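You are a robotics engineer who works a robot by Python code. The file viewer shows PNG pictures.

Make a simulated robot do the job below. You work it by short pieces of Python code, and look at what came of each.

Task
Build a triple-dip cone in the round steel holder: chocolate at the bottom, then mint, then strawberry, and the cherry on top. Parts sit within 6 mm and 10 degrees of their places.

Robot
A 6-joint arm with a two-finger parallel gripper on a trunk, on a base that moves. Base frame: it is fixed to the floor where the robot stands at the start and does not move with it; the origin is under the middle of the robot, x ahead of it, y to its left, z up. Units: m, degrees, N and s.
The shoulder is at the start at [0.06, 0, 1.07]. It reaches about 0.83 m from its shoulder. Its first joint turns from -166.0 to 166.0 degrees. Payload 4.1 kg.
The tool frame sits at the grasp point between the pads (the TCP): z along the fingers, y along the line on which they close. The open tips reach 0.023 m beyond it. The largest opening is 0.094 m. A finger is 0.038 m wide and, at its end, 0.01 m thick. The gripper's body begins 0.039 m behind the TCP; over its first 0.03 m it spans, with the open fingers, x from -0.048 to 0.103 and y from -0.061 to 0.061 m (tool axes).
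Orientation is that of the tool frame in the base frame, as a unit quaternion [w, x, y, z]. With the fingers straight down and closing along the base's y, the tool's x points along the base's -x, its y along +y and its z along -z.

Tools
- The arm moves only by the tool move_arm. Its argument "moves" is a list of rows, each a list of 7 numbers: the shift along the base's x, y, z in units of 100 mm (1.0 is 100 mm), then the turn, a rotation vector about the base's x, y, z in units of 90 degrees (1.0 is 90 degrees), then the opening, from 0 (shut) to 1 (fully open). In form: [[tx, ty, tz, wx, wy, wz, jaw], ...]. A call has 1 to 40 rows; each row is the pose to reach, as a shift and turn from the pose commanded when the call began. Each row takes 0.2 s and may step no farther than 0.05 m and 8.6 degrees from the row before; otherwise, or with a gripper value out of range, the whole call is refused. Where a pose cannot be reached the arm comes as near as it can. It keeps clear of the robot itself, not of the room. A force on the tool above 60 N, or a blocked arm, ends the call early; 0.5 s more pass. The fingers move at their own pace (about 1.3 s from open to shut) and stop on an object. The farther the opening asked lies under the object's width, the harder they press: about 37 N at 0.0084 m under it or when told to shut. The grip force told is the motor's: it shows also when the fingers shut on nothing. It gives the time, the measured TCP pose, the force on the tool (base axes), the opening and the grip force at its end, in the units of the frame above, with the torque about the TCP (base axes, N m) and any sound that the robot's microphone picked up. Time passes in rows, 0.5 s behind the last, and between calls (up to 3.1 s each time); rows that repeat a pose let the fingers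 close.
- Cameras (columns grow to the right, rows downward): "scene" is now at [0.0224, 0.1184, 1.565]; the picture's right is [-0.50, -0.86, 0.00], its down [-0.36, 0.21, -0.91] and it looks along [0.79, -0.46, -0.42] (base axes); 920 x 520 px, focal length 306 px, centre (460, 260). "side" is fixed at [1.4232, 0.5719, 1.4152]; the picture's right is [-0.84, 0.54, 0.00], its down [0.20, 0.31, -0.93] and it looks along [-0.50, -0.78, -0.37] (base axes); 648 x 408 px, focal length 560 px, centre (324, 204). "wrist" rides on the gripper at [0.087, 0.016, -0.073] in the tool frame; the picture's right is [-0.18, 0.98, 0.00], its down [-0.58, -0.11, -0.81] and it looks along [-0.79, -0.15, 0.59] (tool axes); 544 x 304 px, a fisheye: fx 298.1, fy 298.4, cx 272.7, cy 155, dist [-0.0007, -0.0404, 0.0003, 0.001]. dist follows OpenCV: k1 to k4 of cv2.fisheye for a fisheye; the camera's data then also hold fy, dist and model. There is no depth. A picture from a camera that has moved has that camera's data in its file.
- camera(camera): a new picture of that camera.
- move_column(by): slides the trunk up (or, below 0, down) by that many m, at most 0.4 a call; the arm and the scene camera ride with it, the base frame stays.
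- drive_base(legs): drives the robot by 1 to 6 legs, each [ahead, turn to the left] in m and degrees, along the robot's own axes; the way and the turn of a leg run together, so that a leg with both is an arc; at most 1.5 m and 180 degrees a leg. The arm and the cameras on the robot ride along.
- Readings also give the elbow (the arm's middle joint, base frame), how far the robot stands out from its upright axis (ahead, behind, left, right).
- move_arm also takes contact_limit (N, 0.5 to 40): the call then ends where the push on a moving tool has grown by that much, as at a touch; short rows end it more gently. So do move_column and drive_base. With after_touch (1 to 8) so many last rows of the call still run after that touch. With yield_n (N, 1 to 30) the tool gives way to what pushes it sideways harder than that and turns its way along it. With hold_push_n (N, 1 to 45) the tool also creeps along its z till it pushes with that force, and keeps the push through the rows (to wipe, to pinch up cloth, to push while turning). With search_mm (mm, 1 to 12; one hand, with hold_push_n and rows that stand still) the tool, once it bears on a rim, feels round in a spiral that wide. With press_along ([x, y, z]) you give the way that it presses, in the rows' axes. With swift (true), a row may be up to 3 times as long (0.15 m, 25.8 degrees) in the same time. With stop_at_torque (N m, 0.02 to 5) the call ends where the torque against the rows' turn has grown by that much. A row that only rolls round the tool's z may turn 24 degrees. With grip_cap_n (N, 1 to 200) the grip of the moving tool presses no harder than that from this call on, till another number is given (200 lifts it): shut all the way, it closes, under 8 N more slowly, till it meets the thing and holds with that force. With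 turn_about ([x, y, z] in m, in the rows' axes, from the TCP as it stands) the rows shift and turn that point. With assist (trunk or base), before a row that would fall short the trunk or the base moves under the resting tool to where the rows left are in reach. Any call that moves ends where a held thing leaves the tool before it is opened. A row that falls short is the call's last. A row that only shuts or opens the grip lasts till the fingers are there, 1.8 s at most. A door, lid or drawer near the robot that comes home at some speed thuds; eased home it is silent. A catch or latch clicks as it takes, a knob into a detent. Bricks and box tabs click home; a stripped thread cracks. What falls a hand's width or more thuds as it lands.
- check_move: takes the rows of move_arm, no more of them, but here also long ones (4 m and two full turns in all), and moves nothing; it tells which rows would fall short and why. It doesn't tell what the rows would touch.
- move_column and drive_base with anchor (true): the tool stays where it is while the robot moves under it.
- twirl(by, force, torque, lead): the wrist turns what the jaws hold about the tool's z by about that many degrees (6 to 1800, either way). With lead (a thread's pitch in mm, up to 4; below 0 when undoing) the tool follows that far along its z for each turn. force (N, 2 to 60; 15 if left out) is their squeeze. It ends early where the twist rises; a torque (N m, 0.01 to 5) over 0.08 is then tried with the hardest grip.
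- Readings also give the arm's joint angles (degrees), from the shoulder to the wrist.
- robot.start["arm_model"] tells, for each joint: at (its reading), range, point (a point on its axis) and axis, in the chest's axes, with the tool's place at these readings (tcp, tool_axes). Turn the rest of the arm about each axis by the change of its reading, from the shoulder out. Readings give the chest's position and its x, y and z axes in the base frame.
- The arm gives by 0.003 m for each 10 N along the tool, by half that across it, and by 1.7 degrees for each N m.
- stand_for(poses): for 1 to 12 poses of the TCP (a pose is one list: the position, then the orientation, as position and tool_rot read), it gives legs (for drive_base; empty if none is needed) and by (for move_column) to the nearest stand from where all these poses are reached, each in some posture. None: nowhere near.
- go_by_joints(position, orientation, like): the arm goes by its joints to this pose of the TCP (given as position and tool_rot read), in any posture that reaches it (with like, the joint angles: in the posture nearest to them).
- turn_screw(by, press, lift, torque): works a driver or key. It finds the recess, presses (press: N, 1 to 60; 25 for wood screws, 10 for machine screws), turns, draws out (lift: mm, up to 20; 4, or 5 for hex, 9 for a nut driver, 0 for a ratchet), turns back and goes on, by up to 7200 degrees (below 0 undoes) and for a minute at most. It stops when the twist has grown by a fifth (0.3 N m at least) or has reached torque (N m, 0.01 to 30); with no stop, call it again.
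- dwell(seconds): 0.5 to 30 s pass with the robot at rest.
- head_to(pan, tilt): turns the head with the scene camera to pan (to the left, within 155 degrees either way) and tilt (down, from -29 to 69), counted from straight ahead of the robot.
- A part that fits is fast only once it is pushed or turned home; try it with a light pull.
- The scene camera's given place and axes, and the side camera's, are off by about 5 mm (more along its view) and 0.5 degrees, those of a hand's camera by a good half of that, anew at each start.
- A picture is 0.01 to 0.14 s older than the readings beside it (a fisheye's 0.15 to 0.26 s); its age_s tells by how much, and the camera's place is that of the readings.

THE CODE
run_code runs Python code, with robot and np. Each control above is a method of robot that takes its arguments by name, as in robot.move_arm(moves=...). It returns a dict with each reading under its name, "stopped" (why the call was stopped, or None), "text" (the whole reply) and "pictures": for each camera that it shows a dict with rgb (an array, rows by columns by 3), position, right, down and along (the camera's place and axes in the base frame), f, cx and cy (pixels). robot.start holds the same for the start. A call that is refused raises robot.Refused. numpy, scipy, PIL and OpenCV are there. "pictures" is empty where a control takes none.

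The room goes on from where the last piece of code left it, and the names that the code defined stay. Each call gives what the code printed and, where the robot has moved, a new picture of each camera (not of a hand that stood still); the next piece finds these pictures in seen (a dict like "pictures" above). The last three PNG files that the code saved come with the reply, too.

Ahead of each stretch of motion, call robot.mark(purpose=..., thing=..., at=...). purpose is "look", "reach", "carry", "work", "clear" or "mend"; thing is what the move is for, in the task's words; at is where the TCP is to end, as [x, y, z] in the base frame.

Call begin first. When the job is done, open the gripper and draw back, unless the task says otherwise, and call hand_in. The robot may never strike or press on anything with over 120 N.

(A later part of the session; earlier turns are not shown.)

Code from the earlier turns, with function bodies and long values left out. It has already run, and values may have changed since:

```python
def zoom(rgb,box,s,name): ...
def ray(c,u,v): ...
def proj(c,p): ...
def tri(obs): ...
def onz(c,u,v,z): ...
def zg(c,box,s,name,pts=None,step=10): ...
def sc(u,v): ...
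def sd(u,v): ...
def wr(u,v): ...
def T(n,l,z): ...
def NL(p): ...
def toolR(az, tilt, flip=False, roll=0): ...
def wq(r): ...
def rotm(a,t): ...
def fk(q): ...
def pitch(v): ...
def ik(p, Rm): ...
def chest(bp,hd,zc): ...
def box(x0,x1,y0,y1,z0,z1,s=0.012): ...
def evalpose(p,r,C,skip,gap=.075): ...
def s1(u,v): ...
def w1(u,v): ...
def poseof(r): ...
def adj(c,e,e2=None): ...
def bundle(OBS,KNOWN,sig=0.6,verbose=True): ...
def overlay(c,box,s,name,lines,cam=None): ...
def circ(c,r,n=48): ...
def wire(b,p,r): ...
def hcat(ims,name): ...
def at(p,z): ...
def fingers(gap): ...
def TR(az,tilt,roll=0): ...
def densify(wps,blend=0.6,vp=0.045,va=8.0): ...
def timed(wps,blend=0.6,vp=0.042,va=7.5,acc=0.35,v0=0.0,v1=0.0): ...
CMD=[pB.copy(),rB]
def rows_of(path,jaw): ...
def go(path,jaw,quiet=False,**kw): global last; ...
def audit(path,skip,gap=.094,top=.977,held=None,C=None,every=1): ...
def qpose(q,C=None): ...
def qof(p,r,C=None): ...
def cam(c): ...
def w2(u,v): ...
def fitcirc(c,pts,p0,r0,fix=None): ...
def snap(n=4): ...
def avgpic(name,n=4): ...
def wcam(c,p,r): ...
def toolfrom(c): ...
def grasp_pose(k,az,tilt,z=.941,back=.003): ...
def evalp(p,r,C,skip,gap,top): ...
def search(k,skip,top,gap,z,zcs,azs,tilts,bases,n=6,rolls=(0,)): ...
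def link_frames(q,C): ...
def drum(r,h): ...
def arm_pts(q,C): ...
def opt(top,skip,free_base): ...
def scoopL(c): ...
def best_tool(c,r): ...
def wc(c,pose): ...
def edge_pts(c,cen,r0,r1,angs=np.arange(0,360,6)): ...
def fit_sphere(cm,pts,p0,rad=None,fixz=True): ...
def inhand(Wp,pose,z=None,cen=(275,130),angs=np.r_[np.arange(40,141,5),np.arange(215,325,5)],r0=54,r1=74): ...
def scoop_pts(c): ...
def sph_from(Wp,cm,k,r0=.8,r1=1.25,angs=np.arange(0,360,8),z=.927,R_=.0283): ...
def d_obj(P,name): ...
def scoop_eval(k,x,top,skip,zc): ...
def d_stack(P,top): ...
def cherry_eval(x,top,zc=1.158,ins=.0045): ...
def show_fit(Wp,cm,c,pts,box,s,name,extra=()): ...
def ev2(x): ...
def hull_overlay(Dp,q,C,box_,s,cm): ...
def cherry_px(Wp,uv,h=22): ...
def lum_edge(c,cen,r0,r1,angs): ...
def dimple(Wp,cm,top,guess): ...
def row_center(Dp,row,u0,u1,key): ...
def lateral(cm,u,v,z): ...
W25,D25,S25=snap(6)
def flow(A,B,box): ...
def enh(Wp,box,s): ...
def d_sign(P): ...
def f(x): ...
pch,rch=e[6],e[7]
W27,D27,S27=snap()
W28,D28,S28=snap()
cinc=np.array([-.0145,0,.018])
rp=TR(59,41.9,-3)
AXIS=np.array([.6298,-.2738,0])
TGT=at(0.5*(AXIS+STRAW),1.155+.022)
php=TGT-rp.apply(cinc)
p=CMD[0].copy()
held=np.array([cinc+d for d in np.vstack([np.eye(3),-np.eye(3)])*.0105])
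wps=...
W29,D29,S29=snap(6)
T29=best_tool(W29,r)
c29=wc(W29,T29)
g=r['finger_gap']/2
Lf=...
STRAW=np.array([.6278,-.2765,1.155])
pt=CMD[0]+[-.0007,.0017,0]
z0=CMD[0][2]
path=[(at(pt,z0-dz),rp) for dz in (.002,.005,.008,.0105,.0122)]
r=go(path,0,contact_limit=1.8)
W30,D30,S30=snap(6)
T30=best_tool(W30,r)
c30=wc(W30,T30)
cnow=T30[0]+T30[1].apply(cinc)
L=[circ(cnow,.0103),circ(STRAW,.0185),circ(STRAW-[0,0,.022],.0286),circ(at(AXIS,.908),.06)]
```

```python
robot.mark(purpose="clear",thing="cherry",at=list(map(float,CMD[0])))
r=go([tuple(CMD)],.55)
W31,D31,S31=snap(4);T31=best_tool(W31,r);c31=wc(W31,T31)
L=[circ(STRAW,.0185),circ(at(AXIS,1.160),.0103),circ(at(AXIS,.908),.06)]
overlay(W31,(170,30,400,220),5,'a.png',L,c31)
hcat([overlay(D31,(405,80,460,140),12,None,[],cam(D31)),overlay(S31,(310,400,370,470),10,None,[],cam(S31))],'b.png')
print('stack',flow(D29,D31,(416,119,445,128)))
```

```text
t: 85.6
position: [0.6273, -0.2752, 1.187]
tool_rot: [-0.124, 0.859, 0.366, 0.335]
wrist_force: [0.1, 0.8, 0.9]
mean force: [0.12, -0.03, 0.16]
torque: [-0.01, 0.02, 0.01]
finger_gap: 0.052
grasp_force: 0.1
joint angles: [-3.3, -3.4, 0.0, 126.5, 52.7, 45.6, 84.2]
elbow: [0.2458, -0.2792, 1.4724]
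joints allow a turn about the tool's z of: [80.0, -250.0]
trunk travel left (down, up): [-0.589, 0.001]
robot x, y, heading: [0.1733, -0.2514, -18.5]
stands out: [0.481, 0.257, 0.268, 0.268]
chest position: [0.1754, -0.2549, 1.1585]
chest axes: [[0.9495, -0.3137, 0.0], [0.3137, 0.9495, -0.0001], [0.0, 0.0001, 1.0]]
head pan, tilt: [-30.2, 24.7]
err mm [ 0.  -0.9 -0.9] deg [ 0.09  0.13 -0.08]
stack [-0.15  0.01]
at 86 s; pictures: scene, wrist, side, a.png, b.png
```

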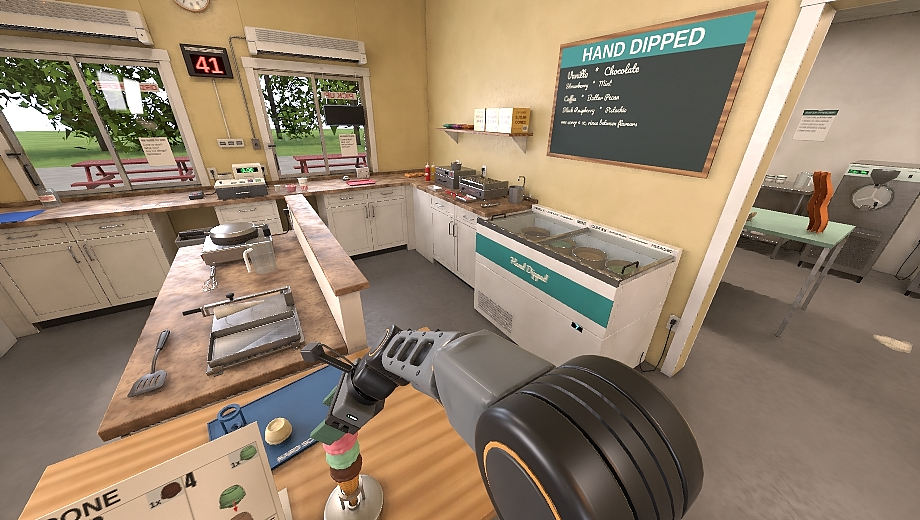

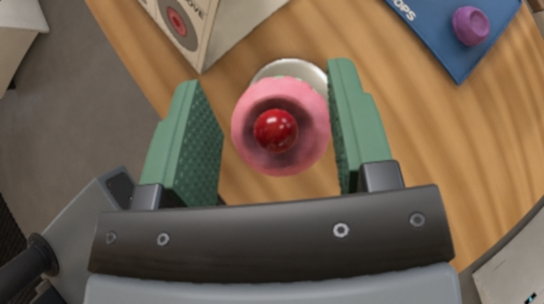

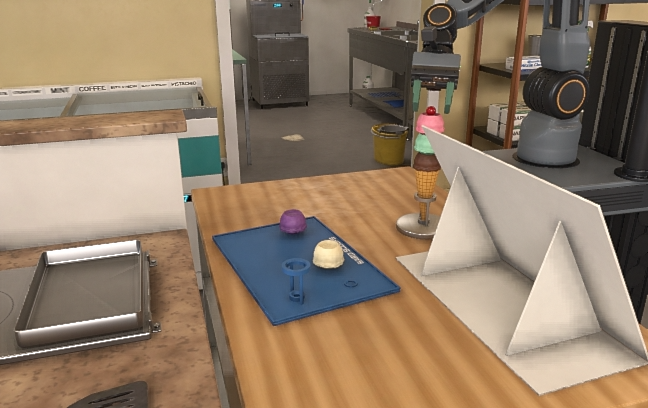

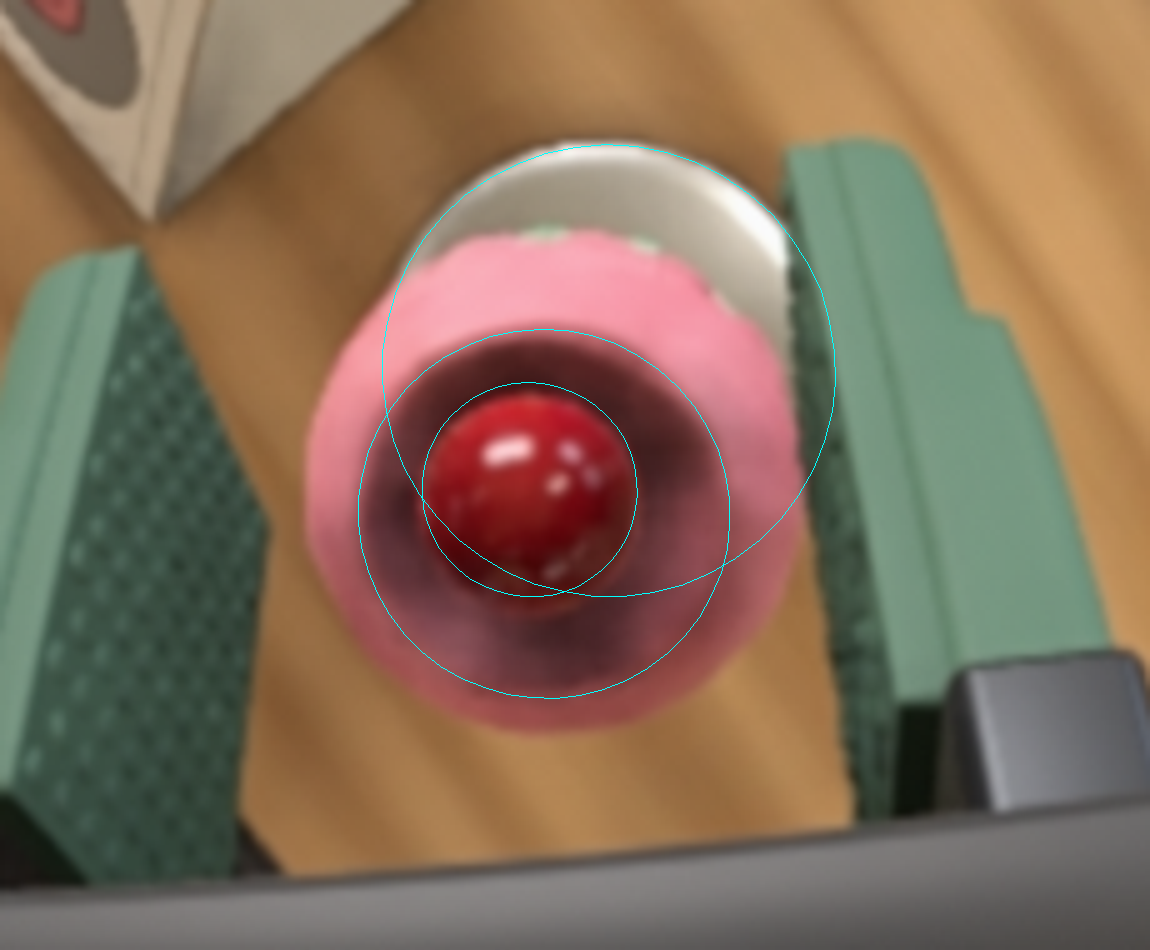

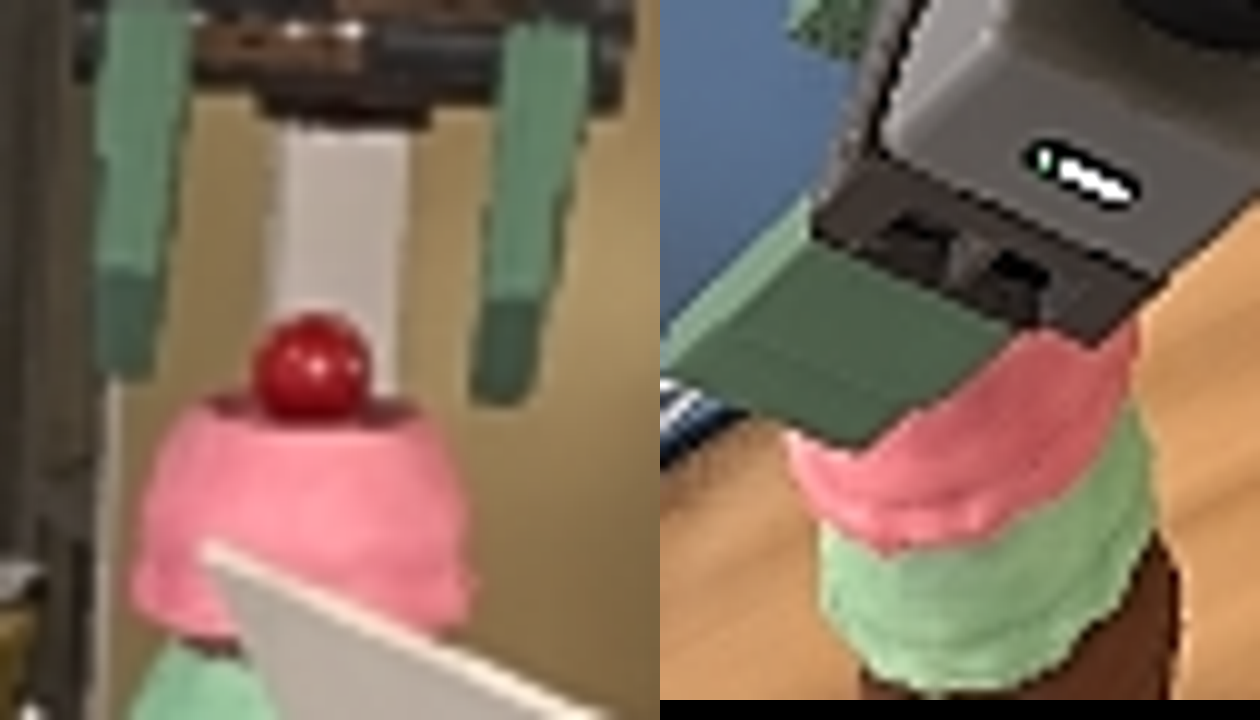

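```python
p=CMD[0].copy();hb=T(np.cos(np.radians(59)),np.sin(np.radians(59)),0)
pe=p+[0,0,.125]-hb*.05
robot.mark(purpose="clear",thing="triple-dip cone",at=list(map(float,pe)))
path=timed([tuple(CMD),(p+[0,0,.04]-hb*.005,rp),(pe,rp)],blend=.5,vp=.035,acc=.25)
print(robot.check_move(moves=rows_of(path,1))['text'])
r=go(path,np.interp(np.arange(len(path)),[1,len(path)-2],[.55,1]))
W32,D32,S32=snap(6);T32=best_tool(W32,r);c32=wc(W32,T32)
L=[circ(STRAW,.0185),circ(at(AXIS,1.160),.0103),circ(at(AXIS,.908),.06)]
overlay(W32,(220,0,360,140),7,'a.png',L,c32)
hcat([overlay(D32,(392,95,462,245),6,None,[],cam(D32)),overlay(S32,(310,400,390,520),7.5,None,[],cam(S32))],'b.png')
print('cherry px',flow(D31,D32,(424,105,438,115)),'stack',flow(D31,D32,(416,119,445,128)))
```

```text
every row is in reach
t: 87.6
position: [0.5903, -0.3114, 1.3115]
tool_rot: [-0.122, 0.859, 0.365, 0.337]
wrist_force: [0.3, -0.6, -0.1]
torque: [0.02, -0.01, 0.0]
finger_gap: 0.0938
grasp_force: 0.1
joint angles: [5.0, -14.2, 0.0, 114.9, 42.0, 66.3, 97.6]
elbow: [0.1942, -0.2563, 1.4708]
joints allow a turn about the tool's z of: [70.0, -270.0]
trunk travel left (down, up): [-0.589, 0.001]
robot x, y, heading: [0.1733, -0.2514, -18.5]
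stands out: [0.476, 0.257, 0.268, 0.268]
chest position: [0.1753, -0.2549, 1.1585]
chest axes: [[0.9495, -0.3137, 0.0001], [0.3137, 0.9495, -0.0001], [-0.0001, 0.0001, 1.0]]
head pan, tilt: [-30.2, 24.7]
err mm [-0.6 -2.8 -1.4] deg [ 0.02 -0.14 -0.29]
cherry px [-0.02  0.  ] stack [ 0.09 -0.02]
at 88 s; pictures: scene, wrist, side, a.png, b.png
```

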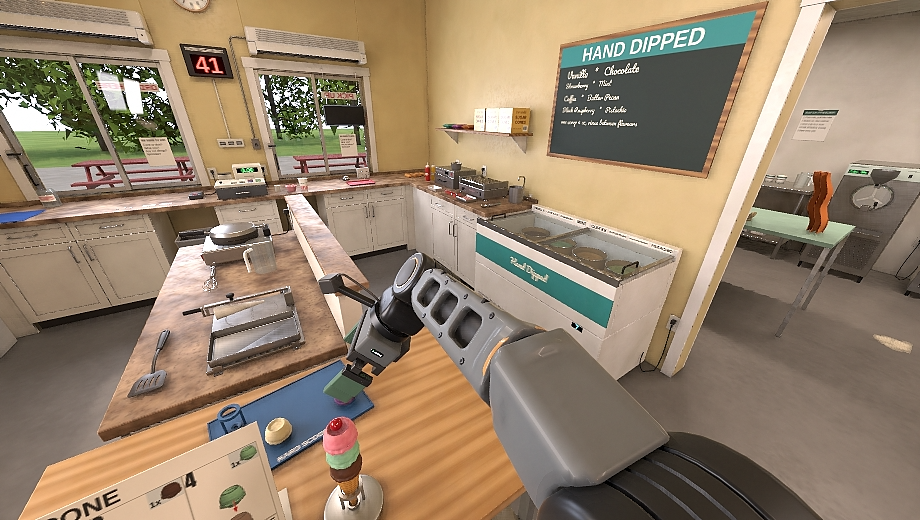

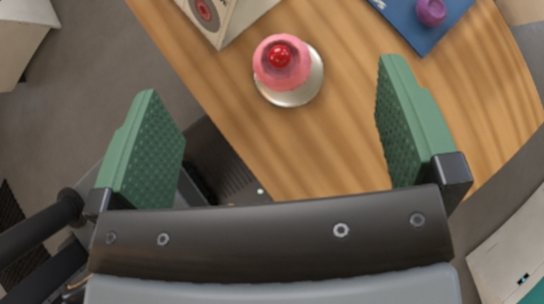

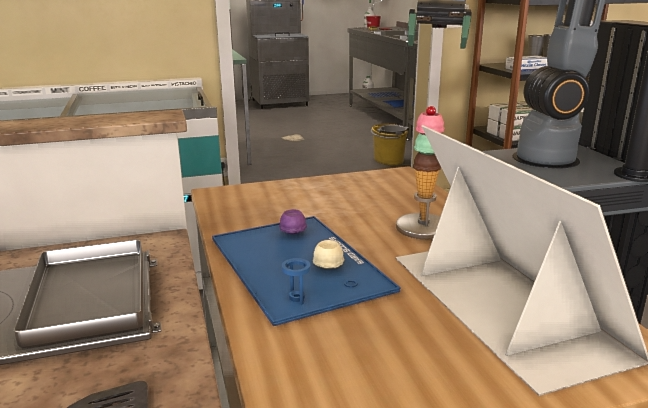

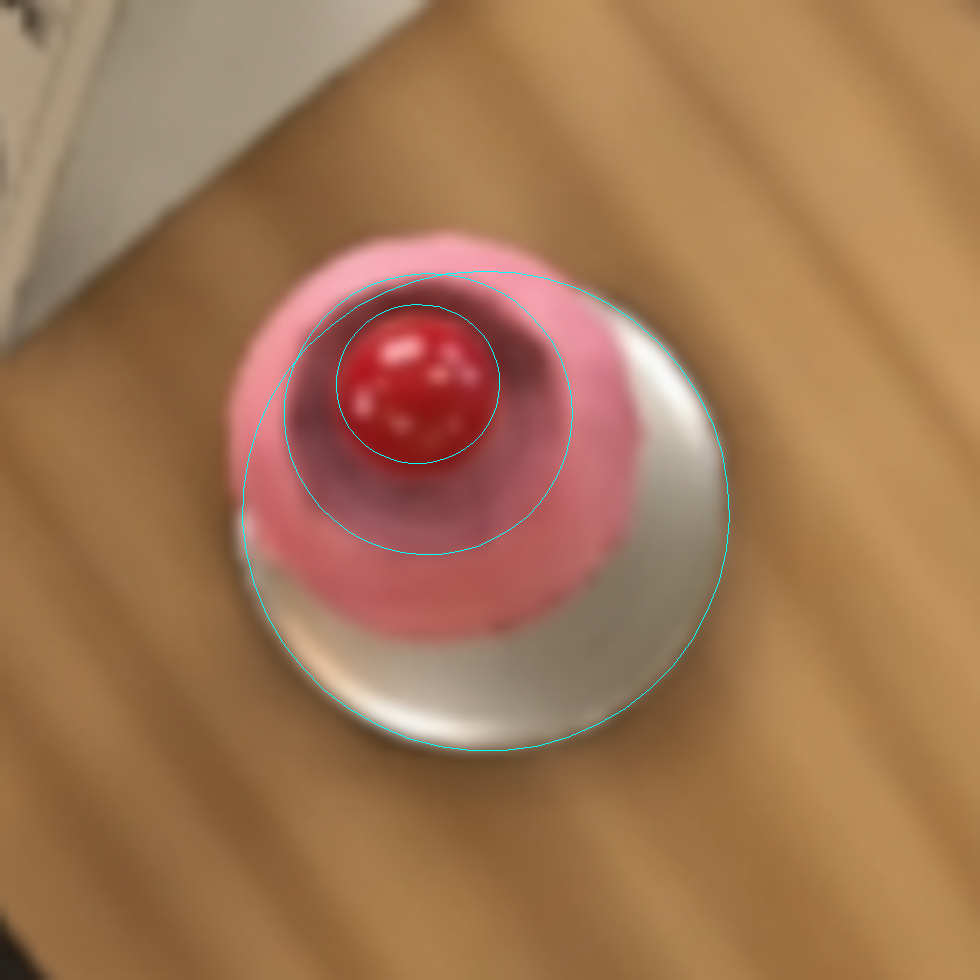

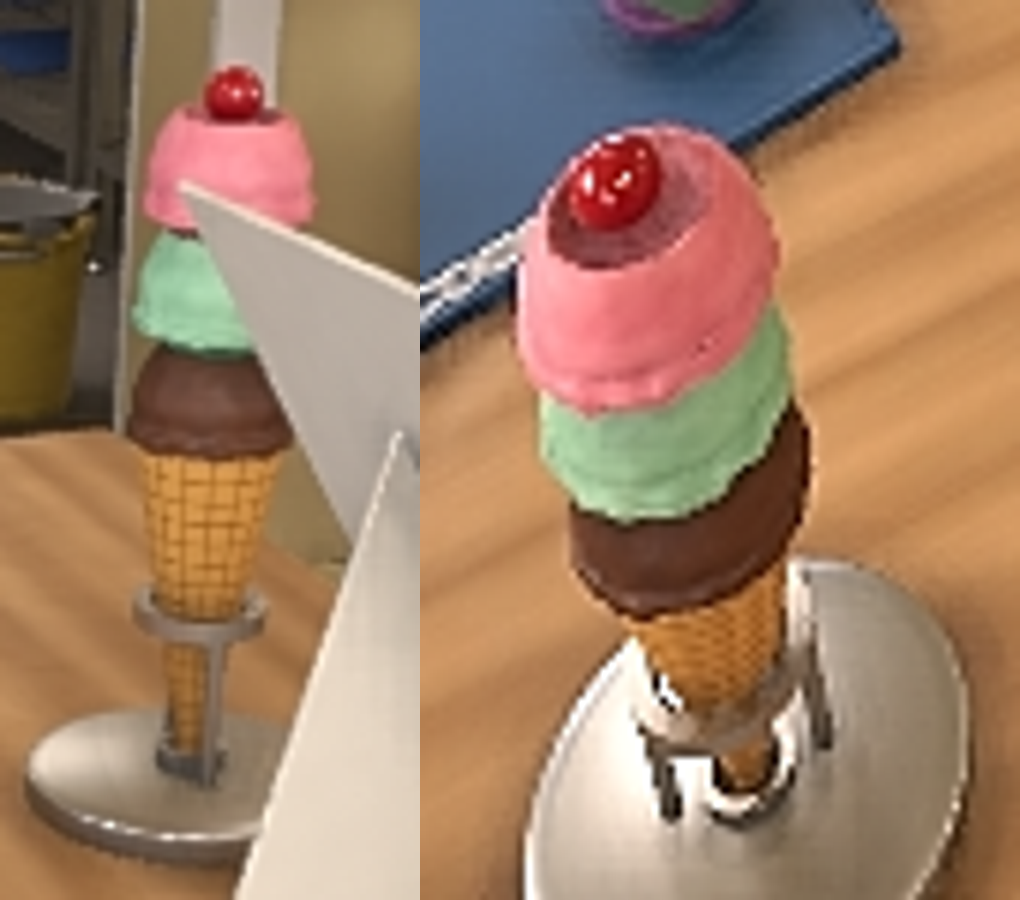

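Request:
hand_in()

```text
Handed in.
```

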